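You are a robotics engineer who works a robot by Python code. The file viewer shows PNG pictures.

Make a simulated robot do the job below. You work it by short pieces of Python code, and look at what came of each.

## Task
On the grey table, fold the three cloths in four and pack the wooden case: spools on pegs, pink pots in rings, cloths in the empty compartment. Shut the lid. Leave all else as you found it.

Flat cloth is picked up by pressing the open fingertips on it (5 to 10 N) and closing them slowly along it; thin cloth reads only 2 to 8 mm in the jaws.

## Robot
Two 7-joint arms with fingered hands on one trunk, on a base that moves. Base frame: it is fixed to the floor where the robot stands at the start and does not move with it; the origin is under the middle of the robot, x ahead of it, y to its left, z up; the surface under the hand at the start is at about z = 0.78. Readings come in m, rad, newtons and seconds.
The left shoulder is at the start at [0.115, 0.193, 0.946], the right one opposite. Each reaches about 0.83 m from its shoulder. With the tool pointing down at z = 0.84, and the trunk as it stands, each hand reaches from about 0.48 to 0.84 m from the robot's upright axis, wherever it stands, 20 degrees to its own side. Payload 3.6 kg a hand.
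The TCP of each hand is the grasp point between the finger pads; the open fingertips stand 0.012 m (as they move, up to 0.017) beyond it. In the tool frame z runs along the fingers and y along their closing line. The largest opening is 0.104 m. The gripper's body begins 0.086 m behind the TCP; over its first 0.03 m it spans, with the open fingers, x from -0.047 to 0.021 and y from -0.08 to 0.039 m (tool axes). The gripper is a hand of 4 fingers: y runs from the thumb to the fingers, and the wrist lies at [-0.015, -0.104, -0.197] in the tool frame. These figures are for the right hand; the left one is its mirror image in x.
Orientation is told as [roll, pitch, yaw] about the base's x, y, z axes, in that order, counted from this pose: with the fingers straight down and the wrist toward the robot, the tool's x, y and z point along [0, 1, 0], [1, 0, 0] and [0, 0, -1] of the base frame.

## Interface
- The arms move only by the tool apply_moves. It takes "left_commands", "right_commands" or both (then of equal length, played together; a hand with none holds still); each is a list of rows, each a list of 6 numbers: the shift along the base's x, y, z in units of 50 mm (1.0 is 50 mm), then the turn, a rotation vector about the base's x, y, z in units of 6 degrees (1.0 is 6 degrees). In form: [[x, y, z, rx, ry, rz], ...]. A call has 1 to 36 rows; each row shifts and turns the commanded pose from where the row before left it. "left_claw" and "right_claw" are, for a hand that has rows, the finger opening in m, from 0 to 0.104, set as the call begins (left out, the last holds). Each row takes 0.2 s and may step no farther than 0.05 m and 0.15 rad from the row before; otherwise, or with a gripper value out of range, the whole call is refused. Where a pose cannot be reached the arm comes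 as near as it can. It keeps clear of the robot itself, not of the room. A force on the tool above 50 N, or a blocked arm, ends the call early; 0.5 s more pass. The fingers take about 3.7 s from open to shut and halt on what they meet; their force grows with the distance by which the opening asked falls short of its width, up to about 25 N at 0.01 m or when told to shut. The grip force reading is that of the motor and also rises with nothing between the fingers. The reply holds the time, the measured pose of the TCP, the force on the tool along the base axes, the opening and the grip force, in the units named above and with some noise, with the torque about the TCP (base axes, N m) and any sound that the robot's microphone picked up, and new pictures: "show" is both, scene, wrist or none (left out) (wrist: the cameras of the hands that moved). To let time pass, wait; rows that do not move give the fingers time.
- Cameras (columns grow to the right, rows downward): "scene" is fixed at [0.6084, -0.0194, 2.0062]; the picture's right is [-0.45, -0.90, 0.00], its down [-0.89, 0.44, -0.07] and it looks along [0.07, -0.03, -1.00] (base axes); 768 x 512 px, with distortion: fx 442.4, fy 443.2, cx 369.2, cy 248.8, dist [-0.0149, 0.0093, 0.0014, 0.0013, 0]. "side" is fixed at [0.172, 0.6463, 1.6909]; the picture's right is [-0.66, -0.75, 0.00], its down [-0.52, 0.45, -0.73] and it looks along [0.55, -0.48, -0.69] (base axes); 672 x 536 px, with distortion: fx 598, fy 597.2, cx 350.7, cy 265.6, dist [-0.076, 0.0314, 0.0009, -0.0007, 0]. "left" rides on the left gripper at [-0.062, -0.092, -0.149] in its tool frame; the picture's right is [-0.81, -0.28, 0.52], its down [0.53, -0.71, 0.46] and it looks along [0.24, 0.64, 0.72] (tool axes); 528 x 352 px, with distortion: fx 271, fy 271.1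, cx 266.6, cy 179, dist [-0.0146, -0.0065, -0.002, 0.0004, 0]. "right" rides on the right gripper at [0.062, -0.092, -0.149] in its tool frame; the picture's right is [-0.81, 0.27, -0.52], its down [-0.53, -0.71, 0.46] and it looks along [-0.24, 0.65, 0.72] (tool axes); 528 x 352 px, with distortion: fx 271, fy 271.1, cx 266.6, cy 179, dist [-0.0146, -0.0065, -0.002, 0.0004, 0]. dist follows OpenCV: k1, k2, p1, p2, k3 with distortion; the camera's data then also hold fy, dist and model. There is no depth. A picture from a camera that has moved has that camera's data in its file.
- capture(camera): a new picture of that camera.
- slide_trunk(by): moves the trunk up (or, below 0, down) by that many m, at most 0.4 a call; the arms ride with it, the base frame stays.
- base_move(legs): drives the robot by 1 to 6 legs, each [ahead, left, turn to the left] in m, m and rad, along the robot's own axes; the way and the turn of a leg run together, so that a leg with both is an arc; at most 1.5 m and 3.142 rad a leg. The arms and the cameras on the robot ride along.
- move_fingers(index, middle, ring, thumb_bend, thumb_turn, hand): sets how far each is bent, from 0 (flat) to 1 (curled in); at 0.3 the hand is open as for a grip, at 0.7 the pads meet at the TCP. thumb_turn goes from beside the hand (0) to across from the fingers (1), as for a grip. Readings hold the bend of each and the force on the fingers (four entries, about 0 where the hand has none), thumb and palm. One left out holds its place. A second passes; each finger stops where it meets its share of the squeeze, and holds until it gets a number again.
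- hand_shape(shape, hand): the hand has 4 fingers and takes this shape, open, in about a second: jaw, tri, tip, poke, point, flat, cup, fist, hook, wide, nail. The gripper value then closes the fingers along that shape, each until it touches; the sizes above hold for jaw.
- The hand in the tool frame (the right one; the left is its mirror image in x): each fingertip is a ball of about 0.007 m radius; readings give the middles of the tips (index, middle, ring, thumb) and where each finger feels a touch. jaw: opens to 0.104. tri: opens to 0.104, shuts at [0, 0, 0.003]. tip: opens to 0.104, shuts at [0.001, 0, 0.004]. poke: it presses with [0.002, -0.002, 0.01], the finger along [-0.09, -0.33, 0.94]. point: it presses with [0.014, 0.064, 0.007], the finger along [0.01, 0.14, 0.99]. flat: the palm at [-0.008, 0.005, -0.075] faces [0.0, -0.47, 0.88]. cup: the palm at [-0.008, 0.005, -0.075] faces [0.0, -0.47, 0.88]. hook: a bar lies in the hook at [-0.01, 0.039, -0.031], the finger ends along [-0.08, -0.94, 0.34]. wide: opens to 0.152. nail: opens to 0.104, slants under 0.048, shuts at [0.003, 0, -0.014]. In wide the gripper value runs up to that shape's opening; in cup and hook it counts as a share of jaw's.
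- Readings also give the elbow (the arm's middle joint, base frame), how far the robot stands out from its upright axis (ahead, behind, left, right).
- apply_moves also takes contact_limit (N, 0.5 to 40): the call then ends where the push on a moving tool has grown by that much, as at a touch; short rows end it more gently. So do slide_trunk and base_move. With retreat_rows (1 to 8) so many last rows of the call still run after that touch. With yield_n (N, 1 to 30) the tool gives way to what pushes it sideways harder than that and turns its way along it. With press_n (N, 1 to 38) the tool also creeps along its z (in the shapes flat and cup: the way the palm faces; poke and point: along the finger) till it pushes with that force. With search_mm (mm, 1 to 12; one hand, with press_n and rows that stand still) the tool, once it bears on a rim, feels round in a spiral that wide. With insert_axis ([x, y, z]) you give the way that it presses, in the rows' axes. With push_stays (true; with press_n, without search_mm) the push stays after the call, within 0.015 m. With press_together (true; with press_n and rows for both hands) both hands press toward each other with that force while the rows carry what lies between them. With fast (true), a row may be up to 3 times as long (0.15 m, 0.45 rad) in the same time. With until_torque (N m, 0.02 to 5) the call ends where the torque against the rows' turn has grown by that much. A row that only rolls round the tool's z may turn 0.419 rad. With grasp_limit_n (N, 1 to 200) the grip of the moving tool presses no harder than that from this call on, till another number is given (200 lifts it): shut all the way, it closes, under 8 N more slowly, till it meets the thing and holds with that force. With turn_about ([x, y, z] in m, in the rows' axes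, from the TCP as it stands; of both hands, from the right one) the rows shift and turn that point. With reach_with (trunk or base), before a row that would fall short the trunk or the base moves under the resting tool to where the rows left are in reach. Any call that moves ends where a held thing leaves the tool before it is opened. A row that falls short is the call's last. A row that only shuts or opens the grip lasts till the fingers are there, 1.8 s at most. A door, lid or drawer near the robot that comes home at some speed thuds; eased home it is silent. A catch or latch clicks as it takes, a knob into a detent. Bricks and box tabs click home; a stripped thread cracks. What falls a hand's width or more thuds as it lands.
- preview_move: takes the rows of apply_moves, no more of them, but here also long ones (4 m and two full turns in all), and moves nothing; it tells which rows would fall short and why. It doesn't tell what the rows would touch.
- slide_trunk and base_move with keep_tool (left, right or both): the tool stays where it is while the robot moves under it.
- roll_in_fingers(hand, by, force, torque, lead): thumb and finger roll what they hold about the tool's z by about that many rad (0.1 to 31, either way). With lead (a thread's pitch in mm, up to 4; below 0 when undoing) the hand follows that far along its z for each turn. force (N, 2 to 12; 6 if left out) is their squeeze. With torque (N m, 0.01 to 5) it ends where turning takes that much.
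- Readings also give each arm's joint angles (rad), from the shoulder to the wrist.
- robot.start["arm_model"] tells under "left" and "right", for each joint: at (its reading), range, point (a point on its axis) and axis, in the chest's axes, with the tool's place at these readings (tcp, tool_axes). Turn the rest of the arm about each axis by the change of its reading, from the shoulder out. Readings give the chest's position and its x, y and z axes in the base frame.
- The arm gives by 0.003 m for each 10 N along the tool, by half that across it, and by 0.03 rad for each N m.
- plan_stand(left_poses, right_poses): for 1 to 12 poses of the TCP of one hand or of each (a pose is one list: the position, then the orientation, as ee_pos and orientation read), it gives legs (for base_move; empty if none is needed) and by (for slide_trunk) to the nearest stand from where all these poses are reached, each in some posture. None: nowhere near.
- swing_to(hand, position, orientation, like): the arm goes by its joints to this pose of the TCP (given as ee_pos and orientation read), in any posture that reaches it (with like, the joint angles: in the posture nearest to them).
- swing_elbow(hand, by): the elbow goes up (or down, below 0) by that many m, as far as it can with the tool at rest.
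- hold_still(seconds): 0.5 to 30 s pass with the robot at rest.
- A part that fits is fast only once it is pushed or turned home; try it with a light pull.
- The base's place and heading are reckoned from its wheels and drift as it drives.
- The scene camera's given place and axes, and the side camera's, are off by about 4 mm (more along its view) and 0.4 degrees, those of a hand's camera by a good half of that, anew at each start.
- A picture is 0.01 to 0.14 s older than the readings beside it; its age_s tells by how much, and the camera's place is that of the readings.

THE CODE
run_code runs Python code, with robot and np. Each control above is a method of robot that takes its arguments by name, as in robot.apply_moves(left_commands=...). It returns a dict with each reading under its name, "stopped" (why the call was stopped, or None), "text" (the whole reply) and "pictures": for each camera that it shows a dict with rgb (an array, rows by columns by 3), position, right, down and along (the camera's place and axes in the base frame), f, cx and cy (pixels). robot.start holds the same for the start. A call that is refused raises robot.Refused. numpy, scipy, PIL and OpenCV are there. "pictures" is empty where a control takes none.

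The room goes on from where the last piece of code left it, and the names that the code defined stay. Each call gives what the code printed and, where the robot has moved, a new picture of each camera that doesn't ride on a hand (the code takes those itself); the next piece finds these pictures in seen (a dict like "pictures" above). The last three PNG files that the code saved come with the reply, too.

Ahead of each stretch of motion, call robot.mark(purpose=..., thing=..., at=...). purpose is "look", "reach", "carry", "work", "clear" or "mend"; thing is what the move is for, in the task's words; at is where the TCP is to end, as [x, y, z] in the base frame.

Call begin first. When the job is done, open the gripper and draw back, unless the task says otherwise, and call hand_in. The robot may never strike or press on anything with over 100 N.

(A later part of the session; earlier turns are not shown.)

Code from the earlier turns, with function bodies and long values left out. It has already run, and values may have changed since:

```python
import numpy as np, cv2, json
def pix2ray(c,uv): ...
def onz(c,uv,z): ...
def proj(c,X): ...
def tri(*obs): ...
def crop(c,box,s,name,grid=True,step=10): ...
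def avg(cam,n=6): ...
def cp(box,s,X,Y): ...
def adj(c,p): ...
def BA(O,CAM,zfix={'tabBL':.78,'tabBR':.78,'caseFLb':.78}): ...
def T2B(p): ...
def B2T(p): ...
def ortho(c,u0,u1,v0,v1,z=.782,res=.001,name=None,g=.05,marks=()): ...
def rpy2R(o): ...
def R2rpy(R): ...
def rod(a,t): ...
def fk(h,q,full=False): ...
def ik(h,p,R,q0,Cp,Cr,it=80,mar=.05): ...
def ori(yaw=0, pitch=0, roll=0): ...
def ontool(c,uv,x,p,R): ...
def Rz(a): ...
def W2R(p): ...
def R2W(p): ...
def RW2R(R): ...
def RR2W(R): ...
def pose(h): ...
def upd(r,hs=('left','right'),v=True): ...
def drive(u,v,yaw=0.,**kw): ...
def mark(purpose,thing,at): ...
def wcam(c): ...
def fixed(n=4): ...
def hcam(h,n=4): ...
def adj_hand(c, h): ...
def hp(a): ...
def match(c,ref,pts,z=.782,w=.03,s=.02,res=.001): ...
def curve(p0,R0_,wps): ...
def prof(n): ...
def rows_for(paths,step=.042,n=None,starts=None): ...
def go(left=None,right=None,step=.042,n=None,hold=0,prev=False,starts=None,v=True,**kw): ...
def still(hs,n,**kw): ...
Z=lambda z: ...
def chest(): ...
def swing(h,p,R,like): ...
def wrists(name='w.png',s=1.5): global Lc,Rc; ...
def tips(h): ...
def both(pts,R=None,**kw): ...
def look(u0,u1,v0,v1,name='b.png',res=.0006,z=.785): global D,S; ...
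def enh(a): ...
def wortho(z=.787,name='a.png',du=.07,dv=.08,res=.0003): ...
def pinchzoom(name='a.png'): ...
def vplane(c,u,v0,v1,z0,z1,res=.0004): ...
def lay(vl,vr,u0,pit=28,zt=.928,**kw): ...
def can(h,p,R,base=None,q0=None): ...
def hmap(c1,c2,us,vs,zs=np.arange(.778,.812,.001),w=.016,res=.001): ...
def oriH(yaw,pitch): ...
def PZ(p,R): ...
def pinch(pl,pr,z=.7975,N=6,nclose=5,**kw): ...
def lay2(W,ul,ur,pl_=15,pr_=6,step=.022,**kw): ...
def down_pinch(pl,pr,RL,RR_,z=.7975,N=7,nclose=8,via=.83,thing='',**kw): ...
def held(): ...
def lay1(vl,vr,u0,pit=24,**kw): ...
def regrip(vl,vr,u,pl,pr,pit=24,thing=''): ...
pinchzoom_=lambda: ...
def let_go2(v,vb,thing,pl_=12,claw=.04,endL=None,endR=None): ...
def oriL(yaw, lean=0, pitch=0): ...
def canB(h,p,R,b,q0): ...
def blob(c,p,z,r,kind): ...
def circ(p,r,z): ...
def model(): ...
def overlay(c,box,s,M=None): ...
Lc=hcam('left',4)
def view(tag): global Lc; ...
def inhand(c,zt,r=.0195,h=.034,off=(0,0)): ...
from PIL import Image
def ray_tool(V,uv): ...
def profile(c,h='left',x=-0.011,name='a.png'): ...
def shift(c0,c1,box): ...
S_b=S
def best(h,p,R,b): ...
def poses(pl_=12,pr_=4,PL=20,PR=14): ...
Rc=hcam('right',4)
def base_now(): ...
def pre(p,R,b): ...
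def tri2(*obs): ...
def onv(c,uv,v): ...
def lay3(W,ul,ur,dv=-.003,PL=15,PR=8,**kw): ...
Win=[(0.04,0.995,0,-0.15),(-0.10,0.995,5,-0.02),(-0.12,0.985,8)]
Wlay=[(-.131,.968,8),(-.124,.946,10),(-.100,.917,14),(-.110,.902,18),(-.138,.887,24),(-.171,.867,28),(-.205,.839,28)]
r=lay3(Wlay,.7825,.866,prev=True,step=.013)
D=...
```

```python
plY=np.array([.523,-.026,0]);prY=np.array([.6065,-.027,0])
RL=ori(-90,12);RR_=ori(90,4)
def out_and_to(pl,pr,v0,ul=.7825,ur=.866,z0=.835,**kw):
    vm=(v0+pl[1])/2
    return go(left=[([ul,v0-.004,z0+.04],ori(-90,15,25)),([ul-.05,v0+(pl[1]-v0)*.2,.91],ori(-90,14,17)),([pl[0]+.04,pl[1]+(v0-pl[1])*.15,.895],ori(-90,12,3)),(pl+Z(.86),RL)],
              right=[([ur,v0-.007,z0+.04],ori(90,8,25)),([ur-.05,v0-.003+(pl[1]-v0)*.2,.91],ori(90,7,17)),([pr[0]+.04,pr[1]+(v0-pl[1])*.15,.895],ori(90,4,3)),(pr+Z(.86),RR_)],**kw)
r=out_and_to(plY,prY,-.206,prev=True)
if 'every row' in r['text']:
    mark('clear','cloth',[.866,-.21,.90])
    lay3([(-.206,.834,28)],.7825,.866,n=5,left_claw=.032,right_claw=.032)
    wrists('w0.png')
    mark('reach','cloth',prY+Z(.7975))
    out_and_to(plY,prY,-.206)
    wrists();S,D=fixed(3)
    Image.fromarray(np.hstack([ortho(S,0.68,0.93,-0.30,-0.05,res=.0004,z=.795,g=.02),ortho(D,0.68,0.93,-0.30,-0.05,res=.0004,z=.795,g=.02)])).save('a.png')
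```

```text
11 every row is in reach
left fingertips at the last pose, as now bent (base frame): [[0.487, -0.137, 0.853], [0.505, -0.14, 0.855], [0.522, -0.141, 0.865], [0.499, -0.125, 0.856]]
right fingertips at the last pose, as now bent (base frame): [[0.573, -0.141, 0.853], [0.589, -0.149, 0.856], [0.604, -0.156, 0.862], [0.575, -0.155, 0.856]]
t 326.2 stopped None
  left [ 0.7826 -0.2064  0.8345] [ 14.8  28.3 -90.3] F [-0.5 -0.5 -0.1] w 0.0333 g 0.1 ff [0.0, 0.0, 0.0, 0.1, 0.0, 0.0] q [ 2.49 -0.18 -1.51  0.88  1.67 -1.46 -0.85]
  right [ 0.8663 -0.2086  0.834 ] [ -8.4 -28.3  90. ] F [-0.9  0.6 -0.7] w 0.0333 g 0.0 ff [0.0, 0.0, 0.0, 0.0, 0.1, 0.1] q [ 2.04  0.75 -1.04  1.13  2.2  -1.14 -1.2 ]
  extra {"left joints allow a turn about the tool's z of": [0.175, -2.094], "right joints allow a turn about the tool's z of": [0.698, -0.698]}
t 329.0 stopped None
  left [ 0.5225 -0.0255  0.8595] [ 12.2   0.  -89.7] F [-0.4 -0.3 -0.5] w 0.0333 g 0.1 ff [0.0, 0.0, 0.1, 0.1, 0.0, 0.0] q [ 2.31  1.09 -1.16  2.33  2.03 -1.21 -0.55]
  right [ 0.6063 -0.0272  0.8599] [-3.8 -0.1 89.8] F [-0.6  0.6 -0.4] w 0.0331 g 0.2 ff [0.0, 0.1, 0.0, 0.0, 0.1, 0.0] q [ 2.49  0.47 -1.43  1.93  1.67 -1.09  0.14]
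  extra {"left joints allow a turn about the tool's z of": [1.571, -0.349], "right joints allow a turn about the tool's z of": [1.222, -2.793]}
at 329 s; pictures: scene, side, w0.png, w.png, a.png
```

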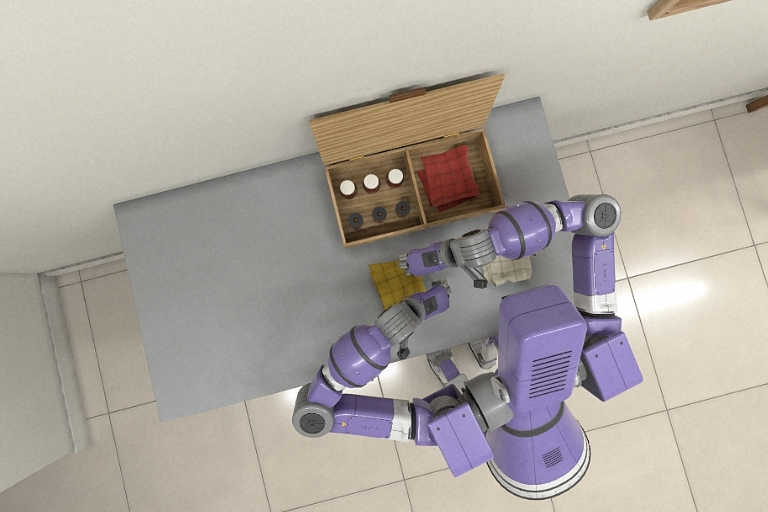

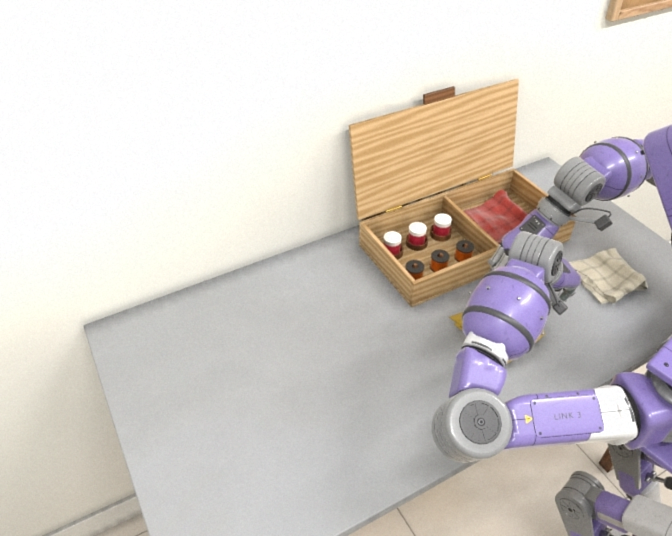

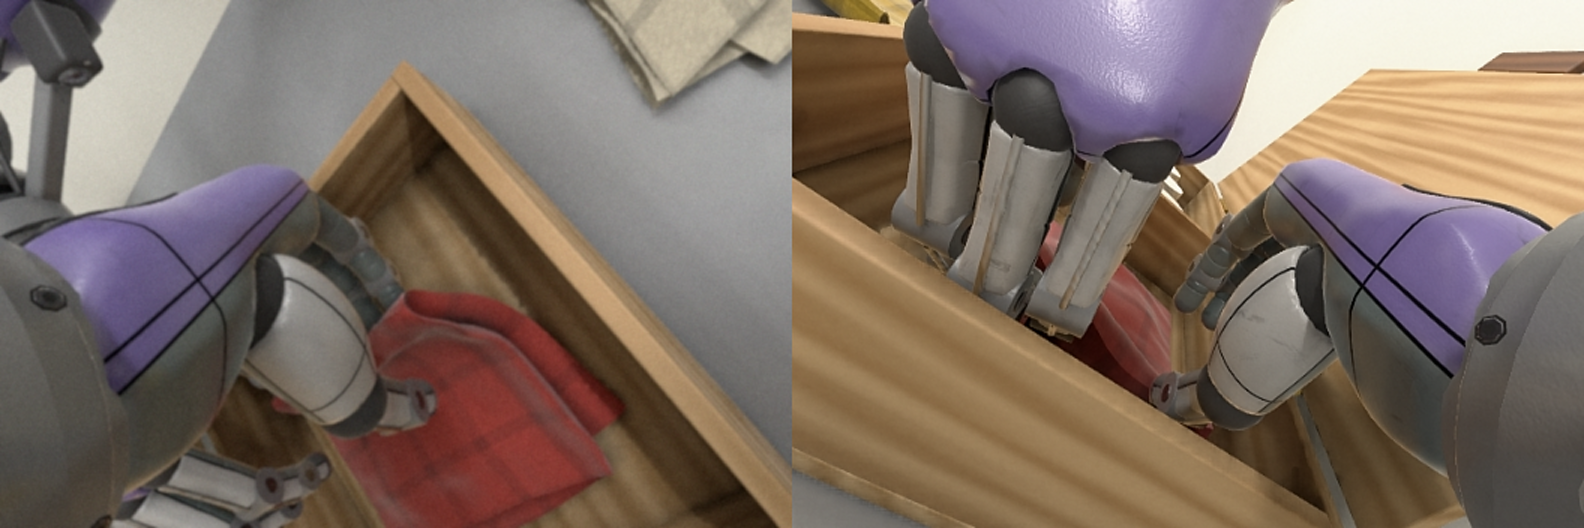

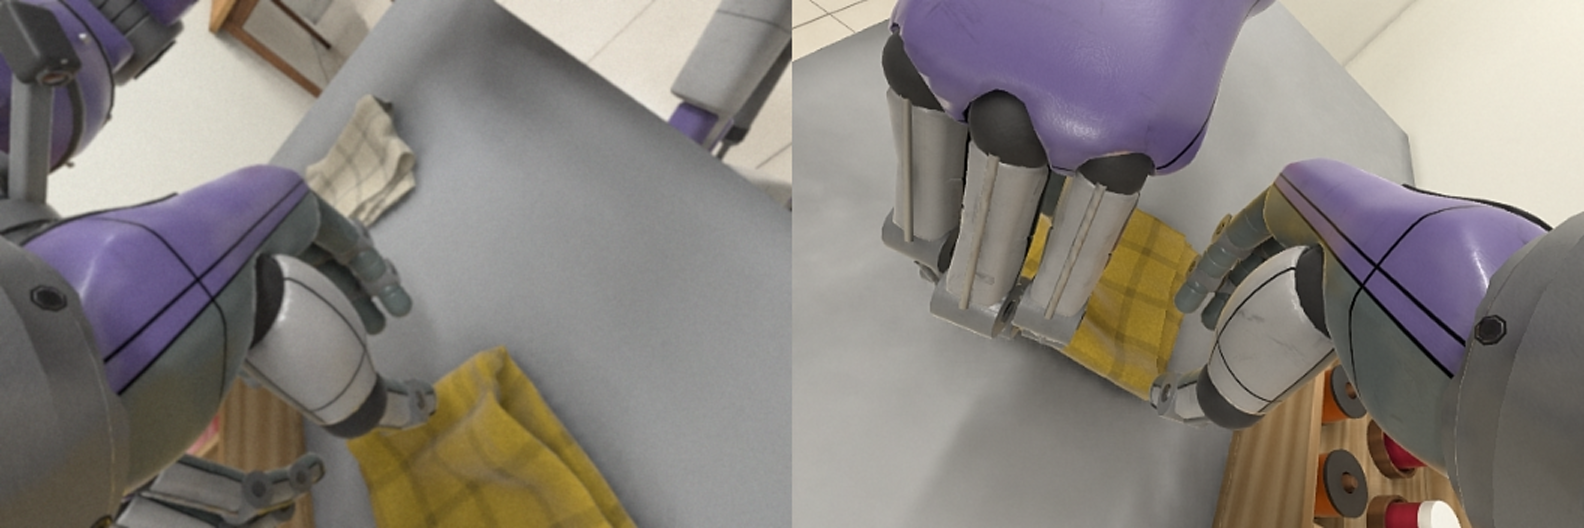

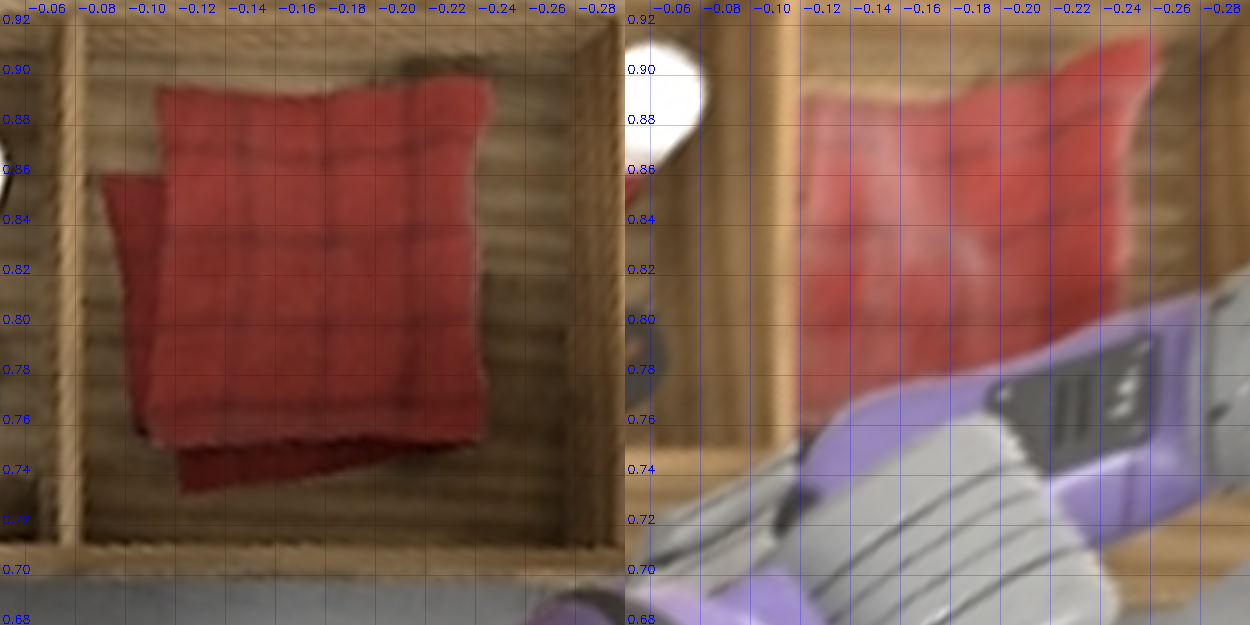

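```python
mk=[plY+[0,.03,0],plY-[0,.03,0],prY+[0,.03,0],prY-[0,.03,0]]
Image.fromarray(np.hstack([ortho(c,0.47,0.66,-0.08,0.11,res=.0004,z=.797,g=.02,marks=mk) for c in(Lc,Rc,S_b)])).save('a.png')
```

```text
at 329 s; pictures: a.png
```

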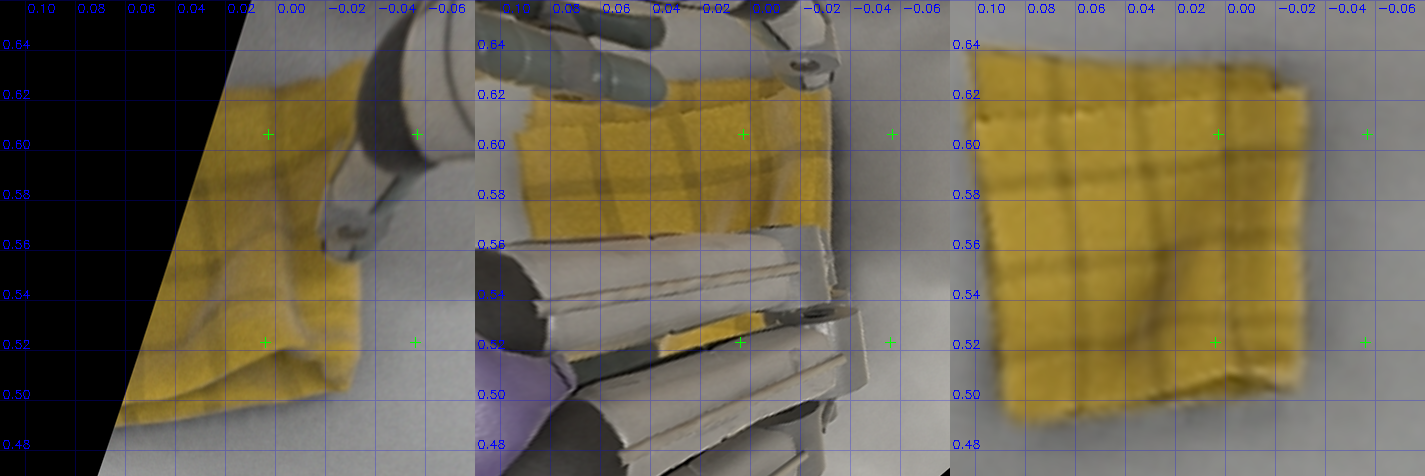

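```python
print(pose('left')[0], pose('right')[0])
plY=np.array([.5235,-.026,0]);prY=np.array([.6065,-.027,0])
mark('reach','cloth',prY+Z(.7975))
r=go(left=[(plY+Z(.83),RL),plY+Z(.7985)],right=[(prY+Z(.83),RR_),prY+Z(.7985)],n=6,left_claw=.046,right_claw=.046)
wrists();pinchzoom('b.png')
if r['stopped'] is None:
    mark('work','cloth',prY+Z(.793))
    still(('left','right'),5,press_n=7)
    still(('left','right'),8,press_n=7,left_claw=0.,right_claw=0.)
    wrists();pinchzoom()
```

```text
[ 0.52252174 -0.02546477  0.8595    ] [ 0.60628636 -0.02721092  0.8599    ]
t 330.6 stopped None
  left [ 0.5235 -0.026   0.7989] [ 11.6  -0.3 -90.2] F [-0.3 -0.2 -0.3] w 0.0452 g 0.0 ff [0.0, 0.1, 0.0, 0.1, 0.0, 0.0] q [ 2.18  1.13 -1.25  2.38  1.89 -1.1  -0.61]
  right [ 0.6064 -0.0267  0.7981] [-3.7  0.2 90. ] F [-0.5  0.4  0. ] w 0.0455 g 0.0 ff [0.0, 0.0, 0.1, 0.0, 0.1, 0.0] q [ 2.38  0.48 -1.5   1.98  1.53 -1.01  0.16]
  extra {"left joints allow a turn about the tool's z of": [1.571, -0.175], "right joints allow a turn about the tool's z of": [1.222, -2.967]}
t 332.1 stopped None
  left [ 0.5245 -0.0268  0.7937] [ 11.8  -0.1 -90.1] F [-0.5  0.3  7.8] w 0.0455 g 0.0 ff [4.7, 0.0, 0.1, 0.0, 0.1, 0.0] q [ 2.17  1.12 -1.26  2.39  1.86 -1.09 -0.61]
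  right [ 0.6068 -0.0263  0.7951] [-3.9 -0.6 90.1] F [-0.9 -0.2  7.7] w 0.0452 g 0.0 ff [0.1, 0.1, 0.0, 0.0, 0.0, 0.0] q [ 2.36  0.49 -1.51  1.99  1.51 -1.    0.16]
  extra {'left_mean force': [-1.01, 0.1, 3.98], 'left_touch': [[-0.01, 0.0312, 0.0115], None, None, None], 'right_mean force': [-0.8, 0.31, 5.13], "left joints allow a turn about the tool's z of": [1.571, -0.349], "right joints allow a turn about the tool's z of": [1.222, -2.967]}
t 336.2 stopped None
  left [ 0.5263 -0.0265  0.7938] [ 12.1  -0.2 -90.1] F [ 2.4 -1.   6.3] w 0.0 g 25.3 ff [0.3, 0.1, 0.0, 0.1, 0.0, 0.0] q [ 2.16  1.12 -1.26  2.38  1.86 -1.09 -0.62]
  right [ 0.6054 -0.0263  0.7953] [-3.8 -0.1 90.2] F [-3.1 -0.3  7.1] w 0.0 g 24.9 ff [0.1, 0.0, 0.0, 0.1, 0.1, 0.0] q [ 2.37  0.48 -1.51  1.98  1.52 -1.    0.17]
  extra {'left_mean force': [2.27, -0.51, 7.47], 'right_mean force': [-3.37, 0.49, 6.71], "left joints allow a turn about the tool's z of": [1.571, -0.349], "right joints allow a turn about the tool's z of": [1.222, -2.967]}
at 336 s; pictures: scene, side, b.png, w.png, a.png
```

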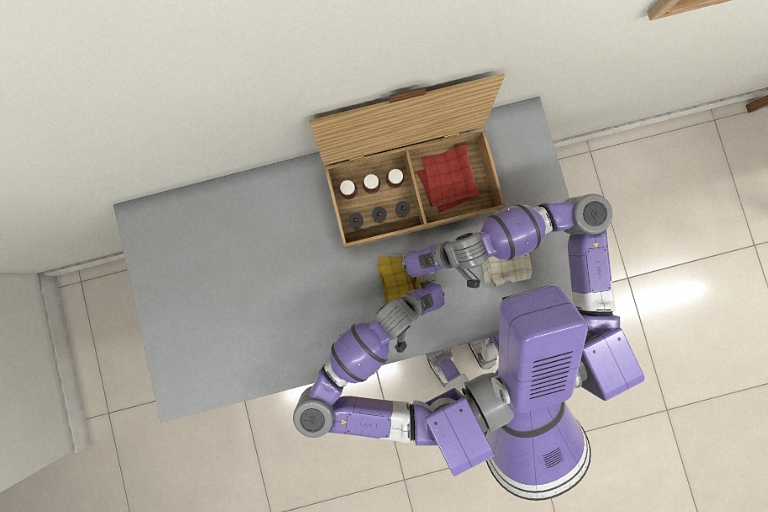

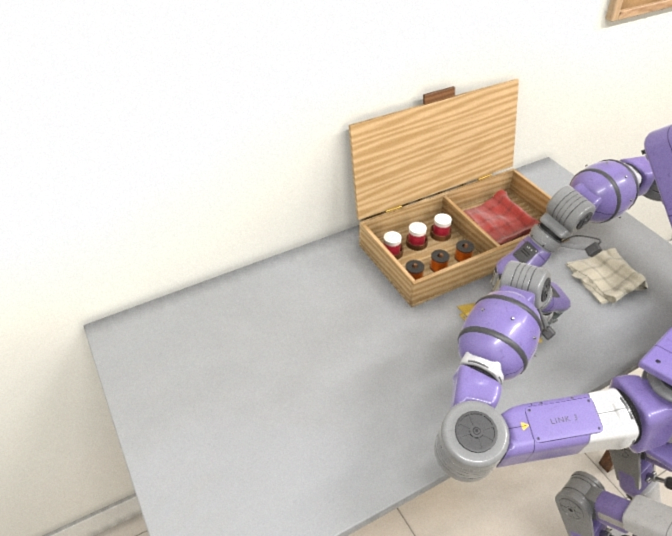

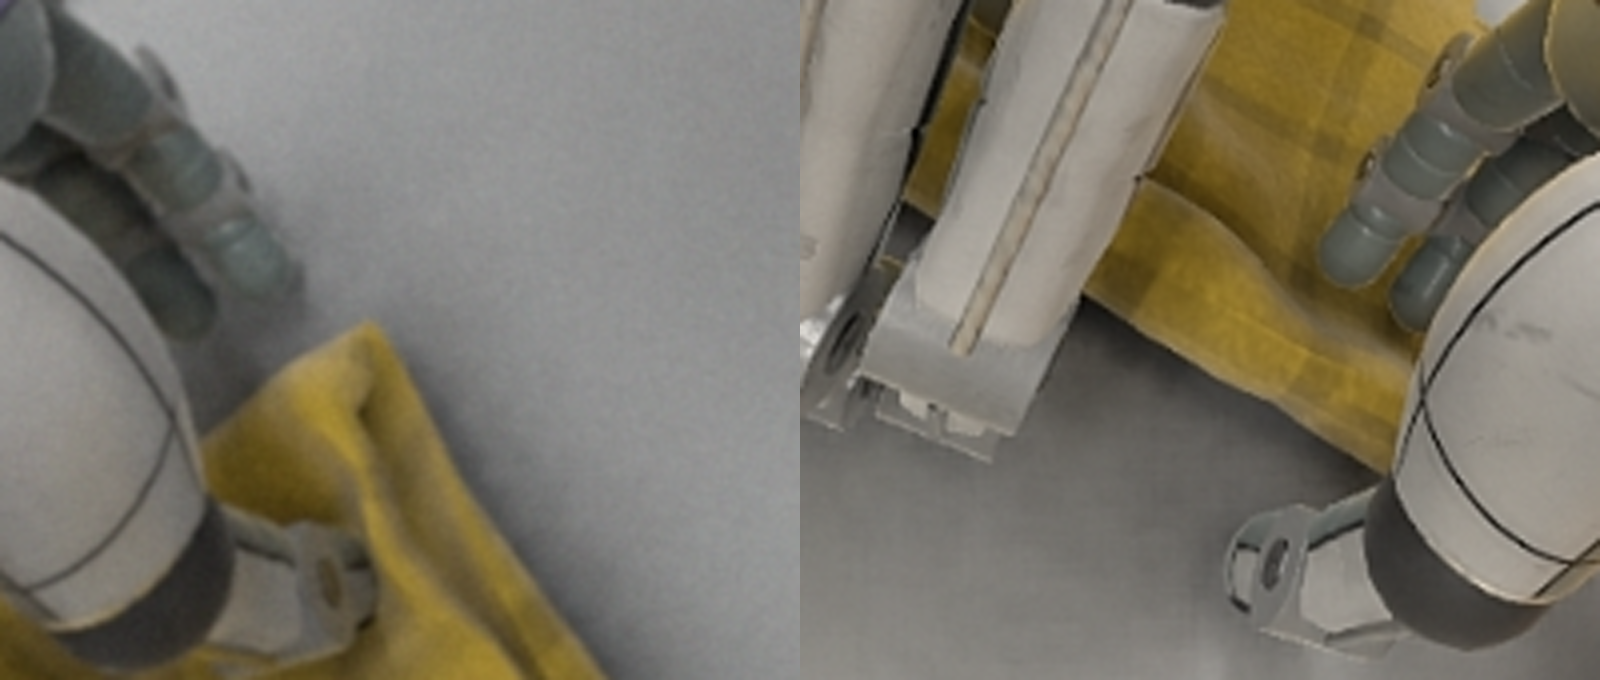

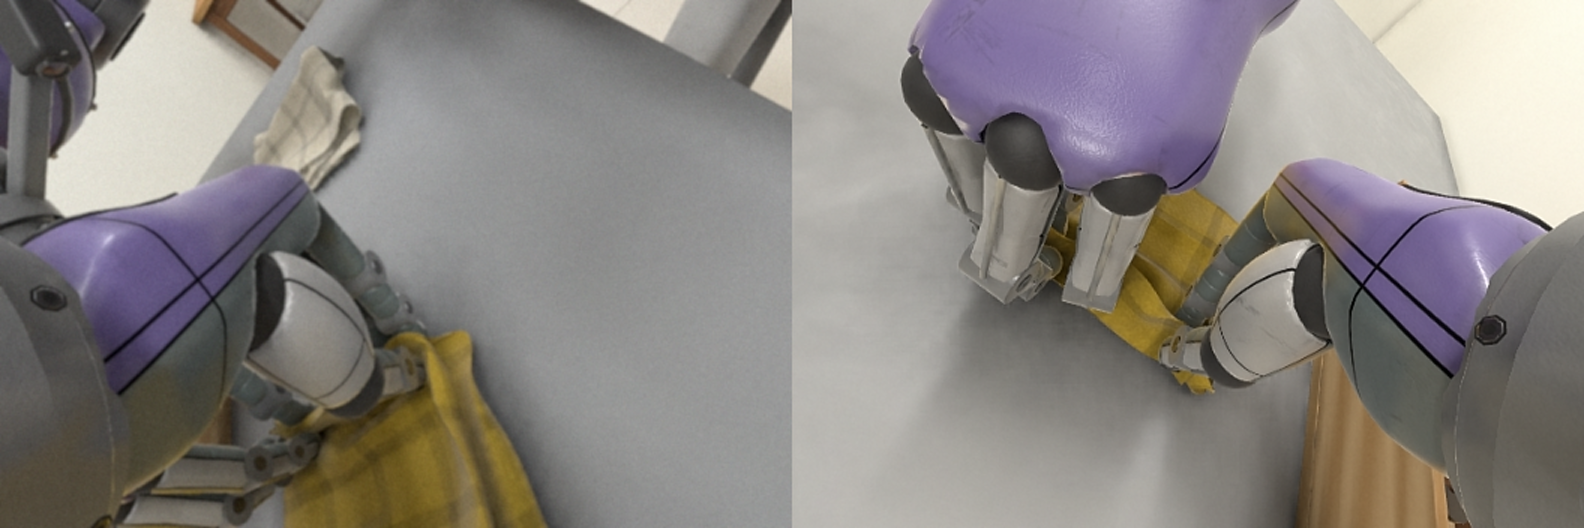

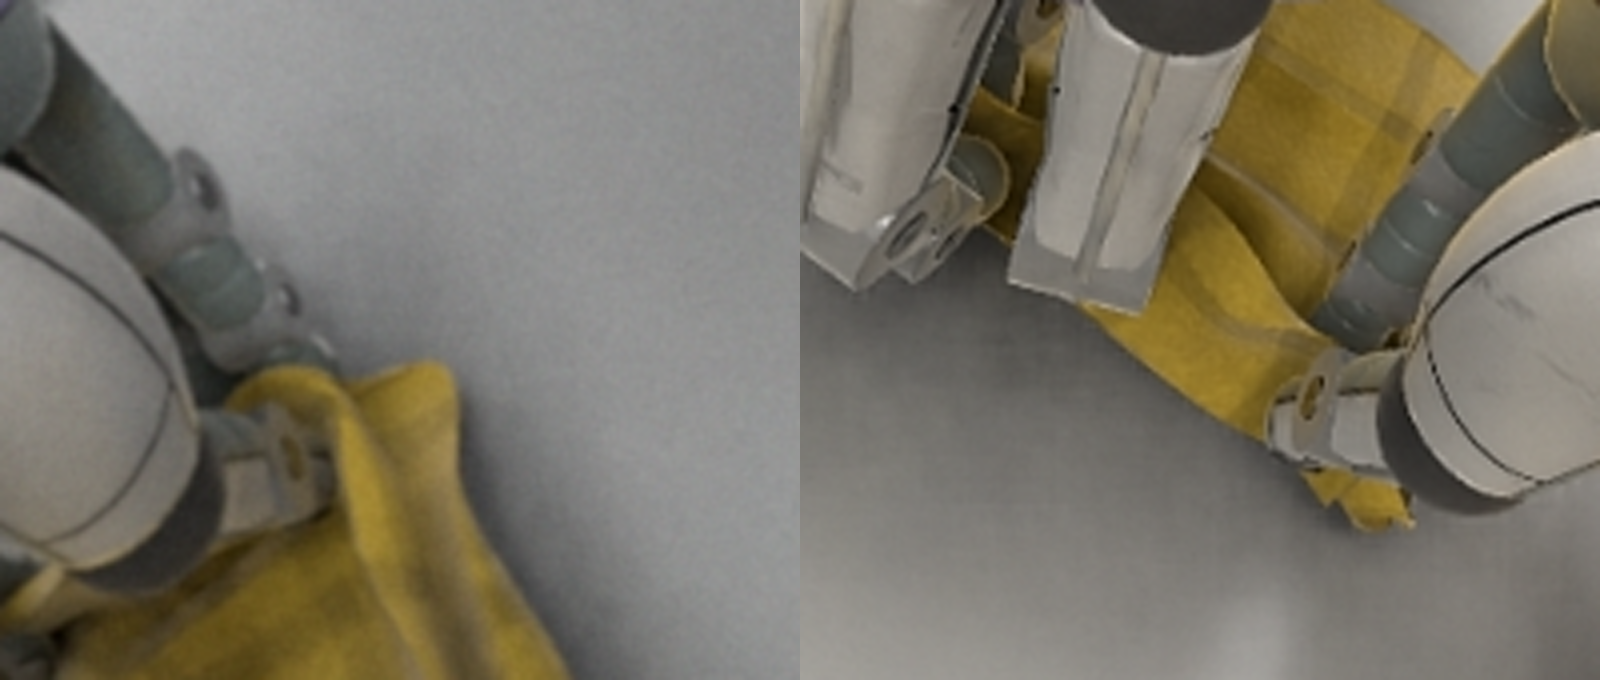

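```python
mark('carry','cloth',[.86,-.205,.845])
ul,ur=.5255,.606
go(left=[([ul,-.024,.835],RL)],right=[([ur,-.024,.835],RR_)],step=.016)
print(held())
wrists();pinchzoom()
```

```text
t 337.9 stopped None
  left [ 0.5248 -0.0237  0.8319] [ 11.8  -0.2 -90.1] F [ 0.1 -0.1 -0.5] w 0.0 g 11.3 ff [0.1, 0.0, 0.1, 0.0, 0.0, 0.0] q [ 2.23  1.11 -1.18  2.35  1.97 -1.17 -0.59]
  right [ 0.6071 -0.0243  0.8314] [-3.7  0.2 90.1] F [-1.1  0.7 -0.5] w 0.0 g 25.5 ff [0.1, 0.1, 0.1, 0.0, 0.0, 0.0] q [ 2.42  0.46 -1.44  1.95  1.6  -1.07  0.15]
  extra {"left joints allow a turn about the tool's z of": [1.571, -0.349], "right joints allow a turn about the tool's z of": [1.222, -2.967]}
False
at 338 s; pictures: scene, side, w.png, a.png
```

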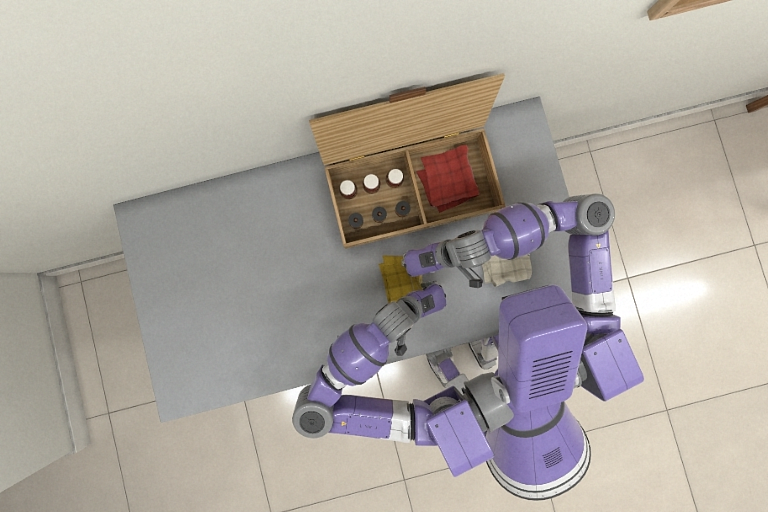

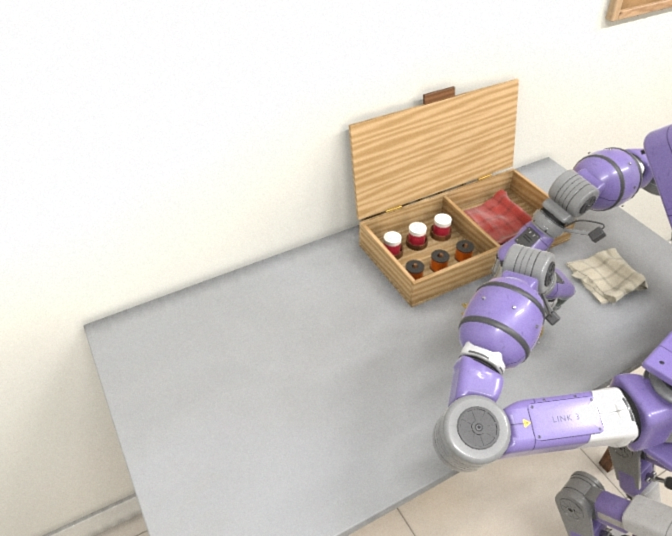

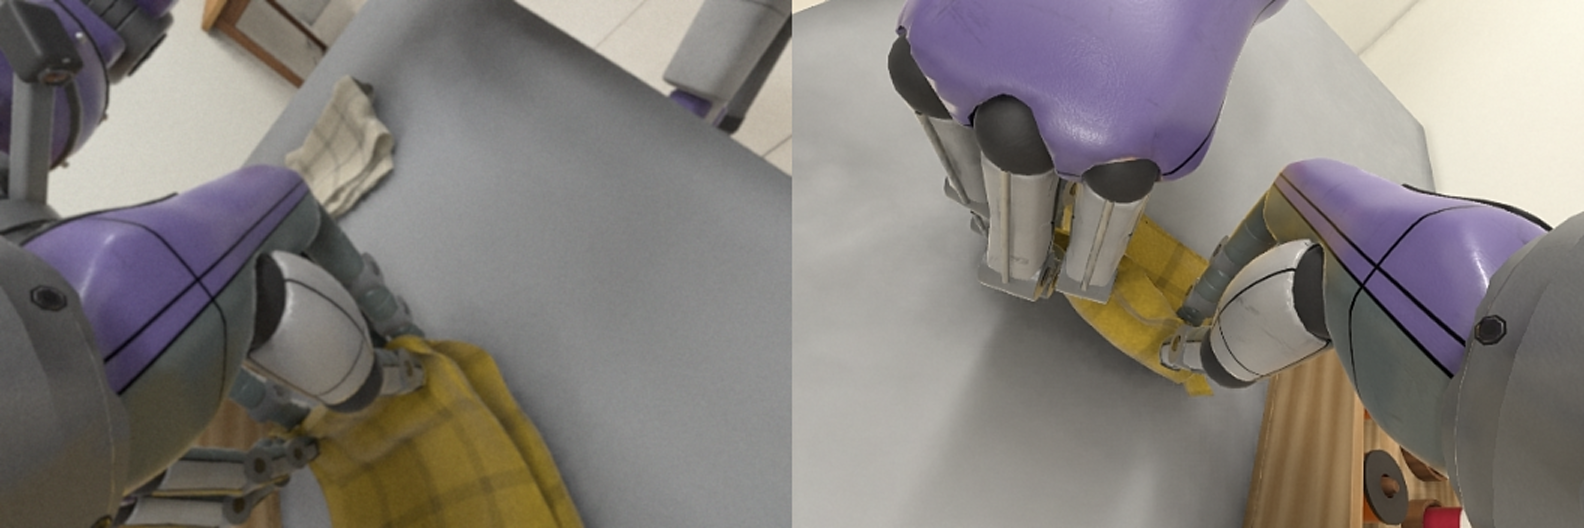

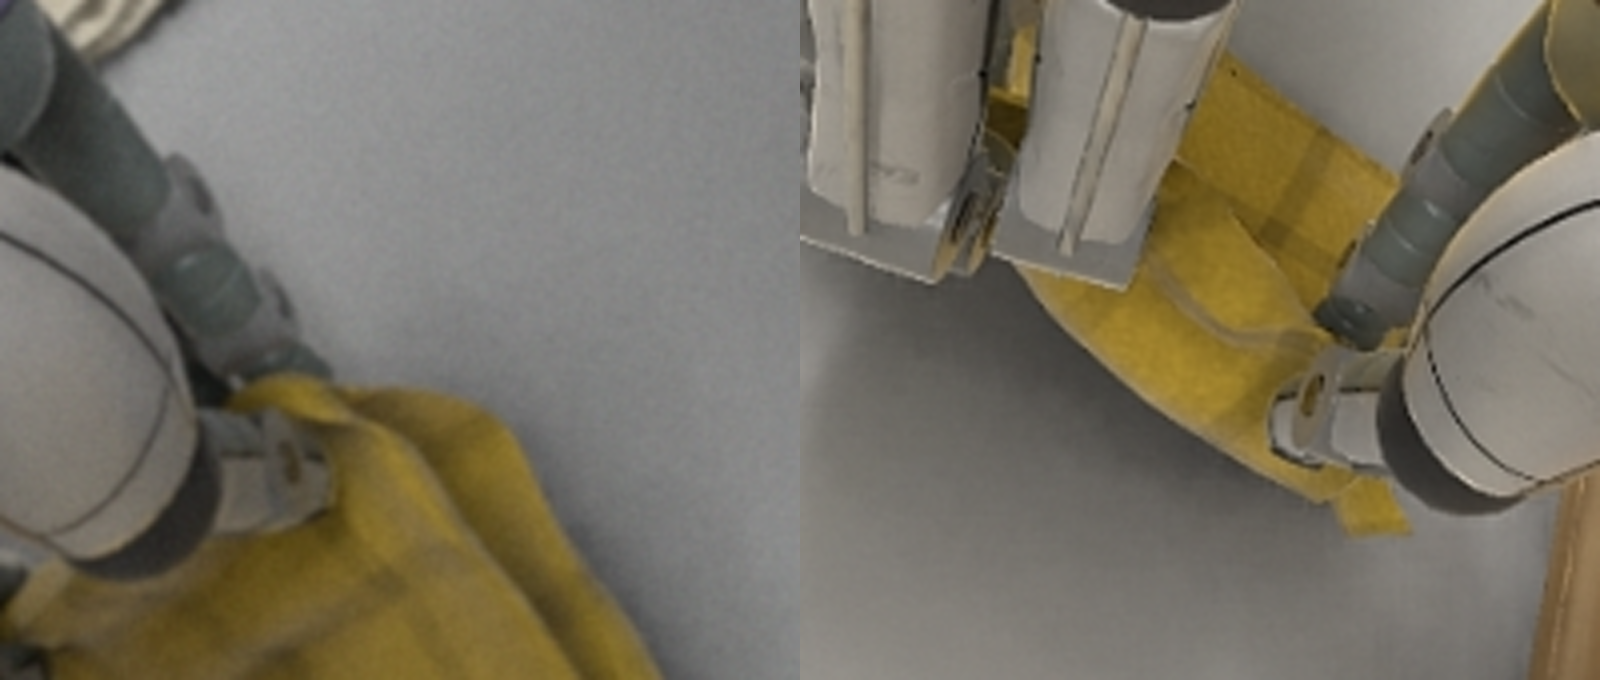

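```python
S,D=fixed(6);wrists()
Image.fromarray(np.hstack([ortho(c,0.47,0.66,-0.08,0.12,res=.0004,z=.785,g=.02) for c in(Lc,Rc,S)])).save('a.png')
a=crop(Lc,(190,190,410,352),5,'b.png')
a=crop(Rc,(170,130,310,280),6,'c.png')
print(tips('left').round(4),tips('right').round(4))
```

```text
[[ 0.5212 -0.0271  0.8273]
 [ 0.5375 -0.0262  0.8293]
 [ 0.5522 -0.0235  0.8365]
 [ 0.5272 -0.0118  0.829 ]] [[ 0.6045 -0.0142  0.8268]
 [ 0.6196 -0.0202  0.828 ]
 [ 0.6345 -0.0239  0.8323]
 [ 0.6047 -0.0293  0.8283]]
at 338 s; pictures: a.png, b.png, c.png
```

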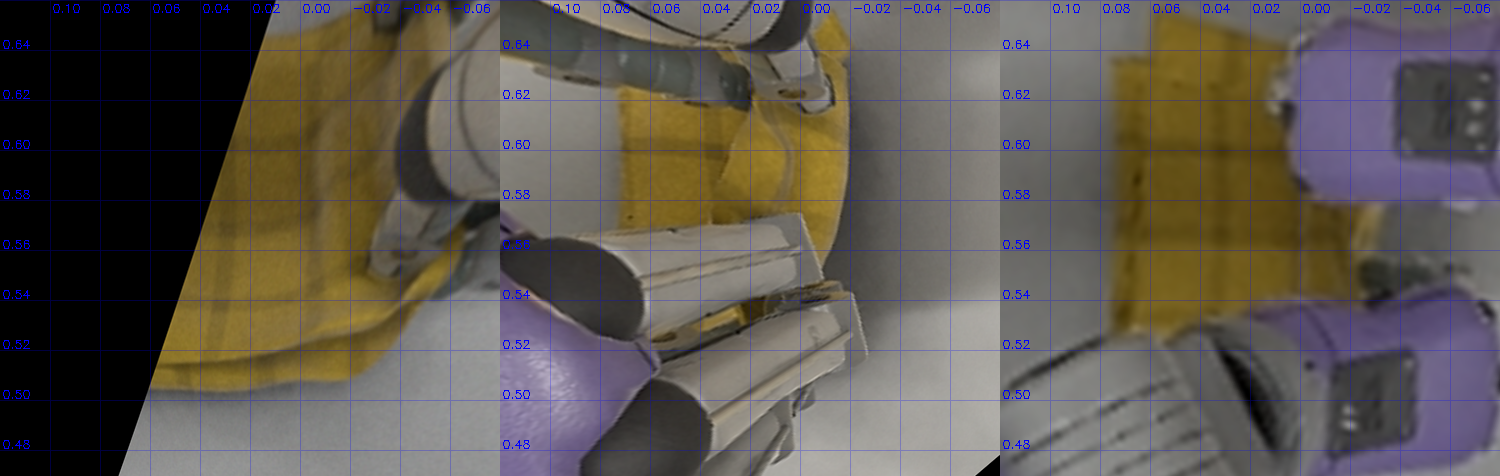

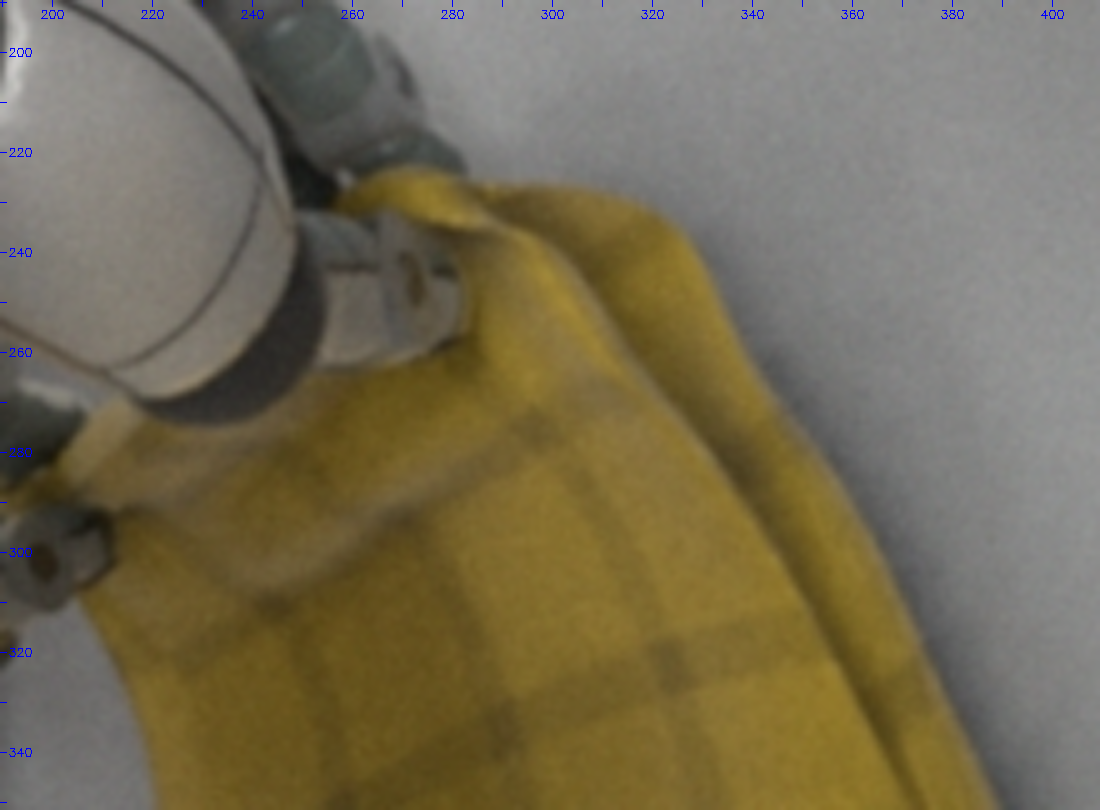

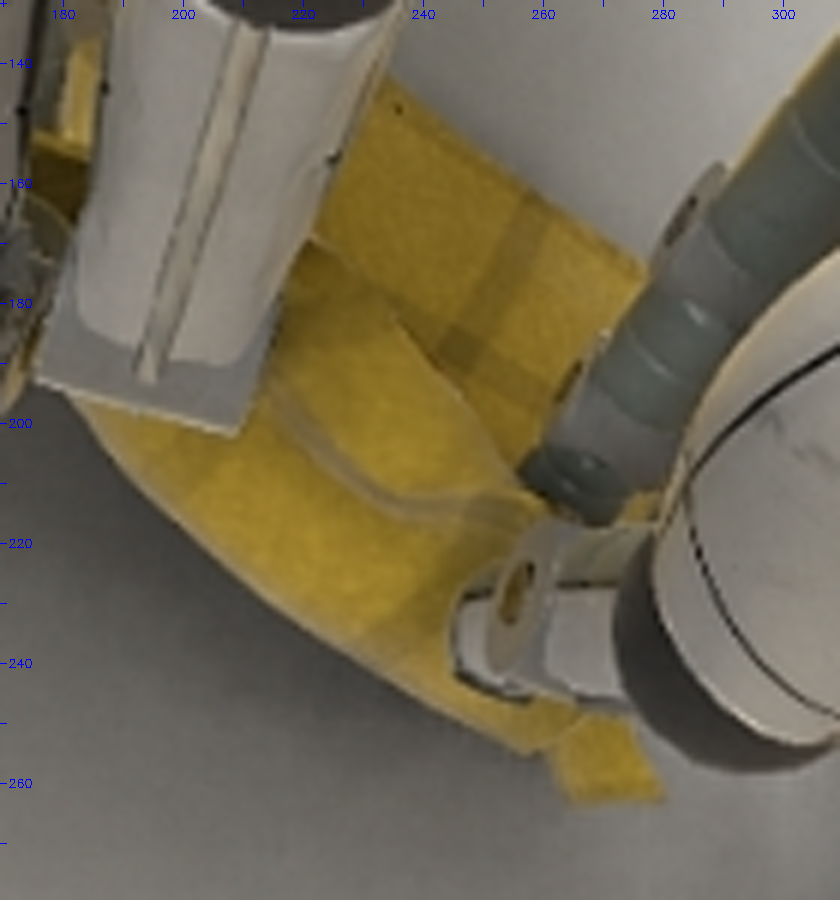

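```python
mark('carry','cloth',[.86,-.205,.845])
go(left=[([ul,-.012,.852],RL),([ul,.004,.868],RL)],right=[([ur+.001,-.012,.852],RR_),([ur+.001,.004,.868],RR_)],step=.014)
S,D=fixed(4);wrists()
a=crop(Lc,(170,170,410,352),4.5,'b.png')
a=crop(Rc,(100,130,320,320),4.5,'c.png')
```

```text
t 339.4 stopped None
  left [0.526  0.0037 0.8676] [ 11.9   0.3 -90.1] F [-0.2 -0.1 -0.7] w 0.0 g 11.7 ff [0.0, 0.0, 0.0, 0.1, 0.0, 0.0] q [ 2.28  1.15 -1.11  2.27  2.09 -1.28 -0.66]
  right [0.6069 0.0039 0.8683] [-4.2  0.3 89.6] F [-0.9  0.6 -0.5] w 0.0 g 24.8 ff [0.0, 0.1, 0.0, 0.0, 0.0, 0.1] q [ 2.49  0.36 -1.42  1.83  1.66 -1.11  0.15]
  extra {"left joints allow a turn about the tool's z of": [1.571, -0.524], "right joints allow a turn about the tool's z of": [1.222, -2.269]}
at 339 s; pictures: scene, side, w.png, b.png, c.png
```

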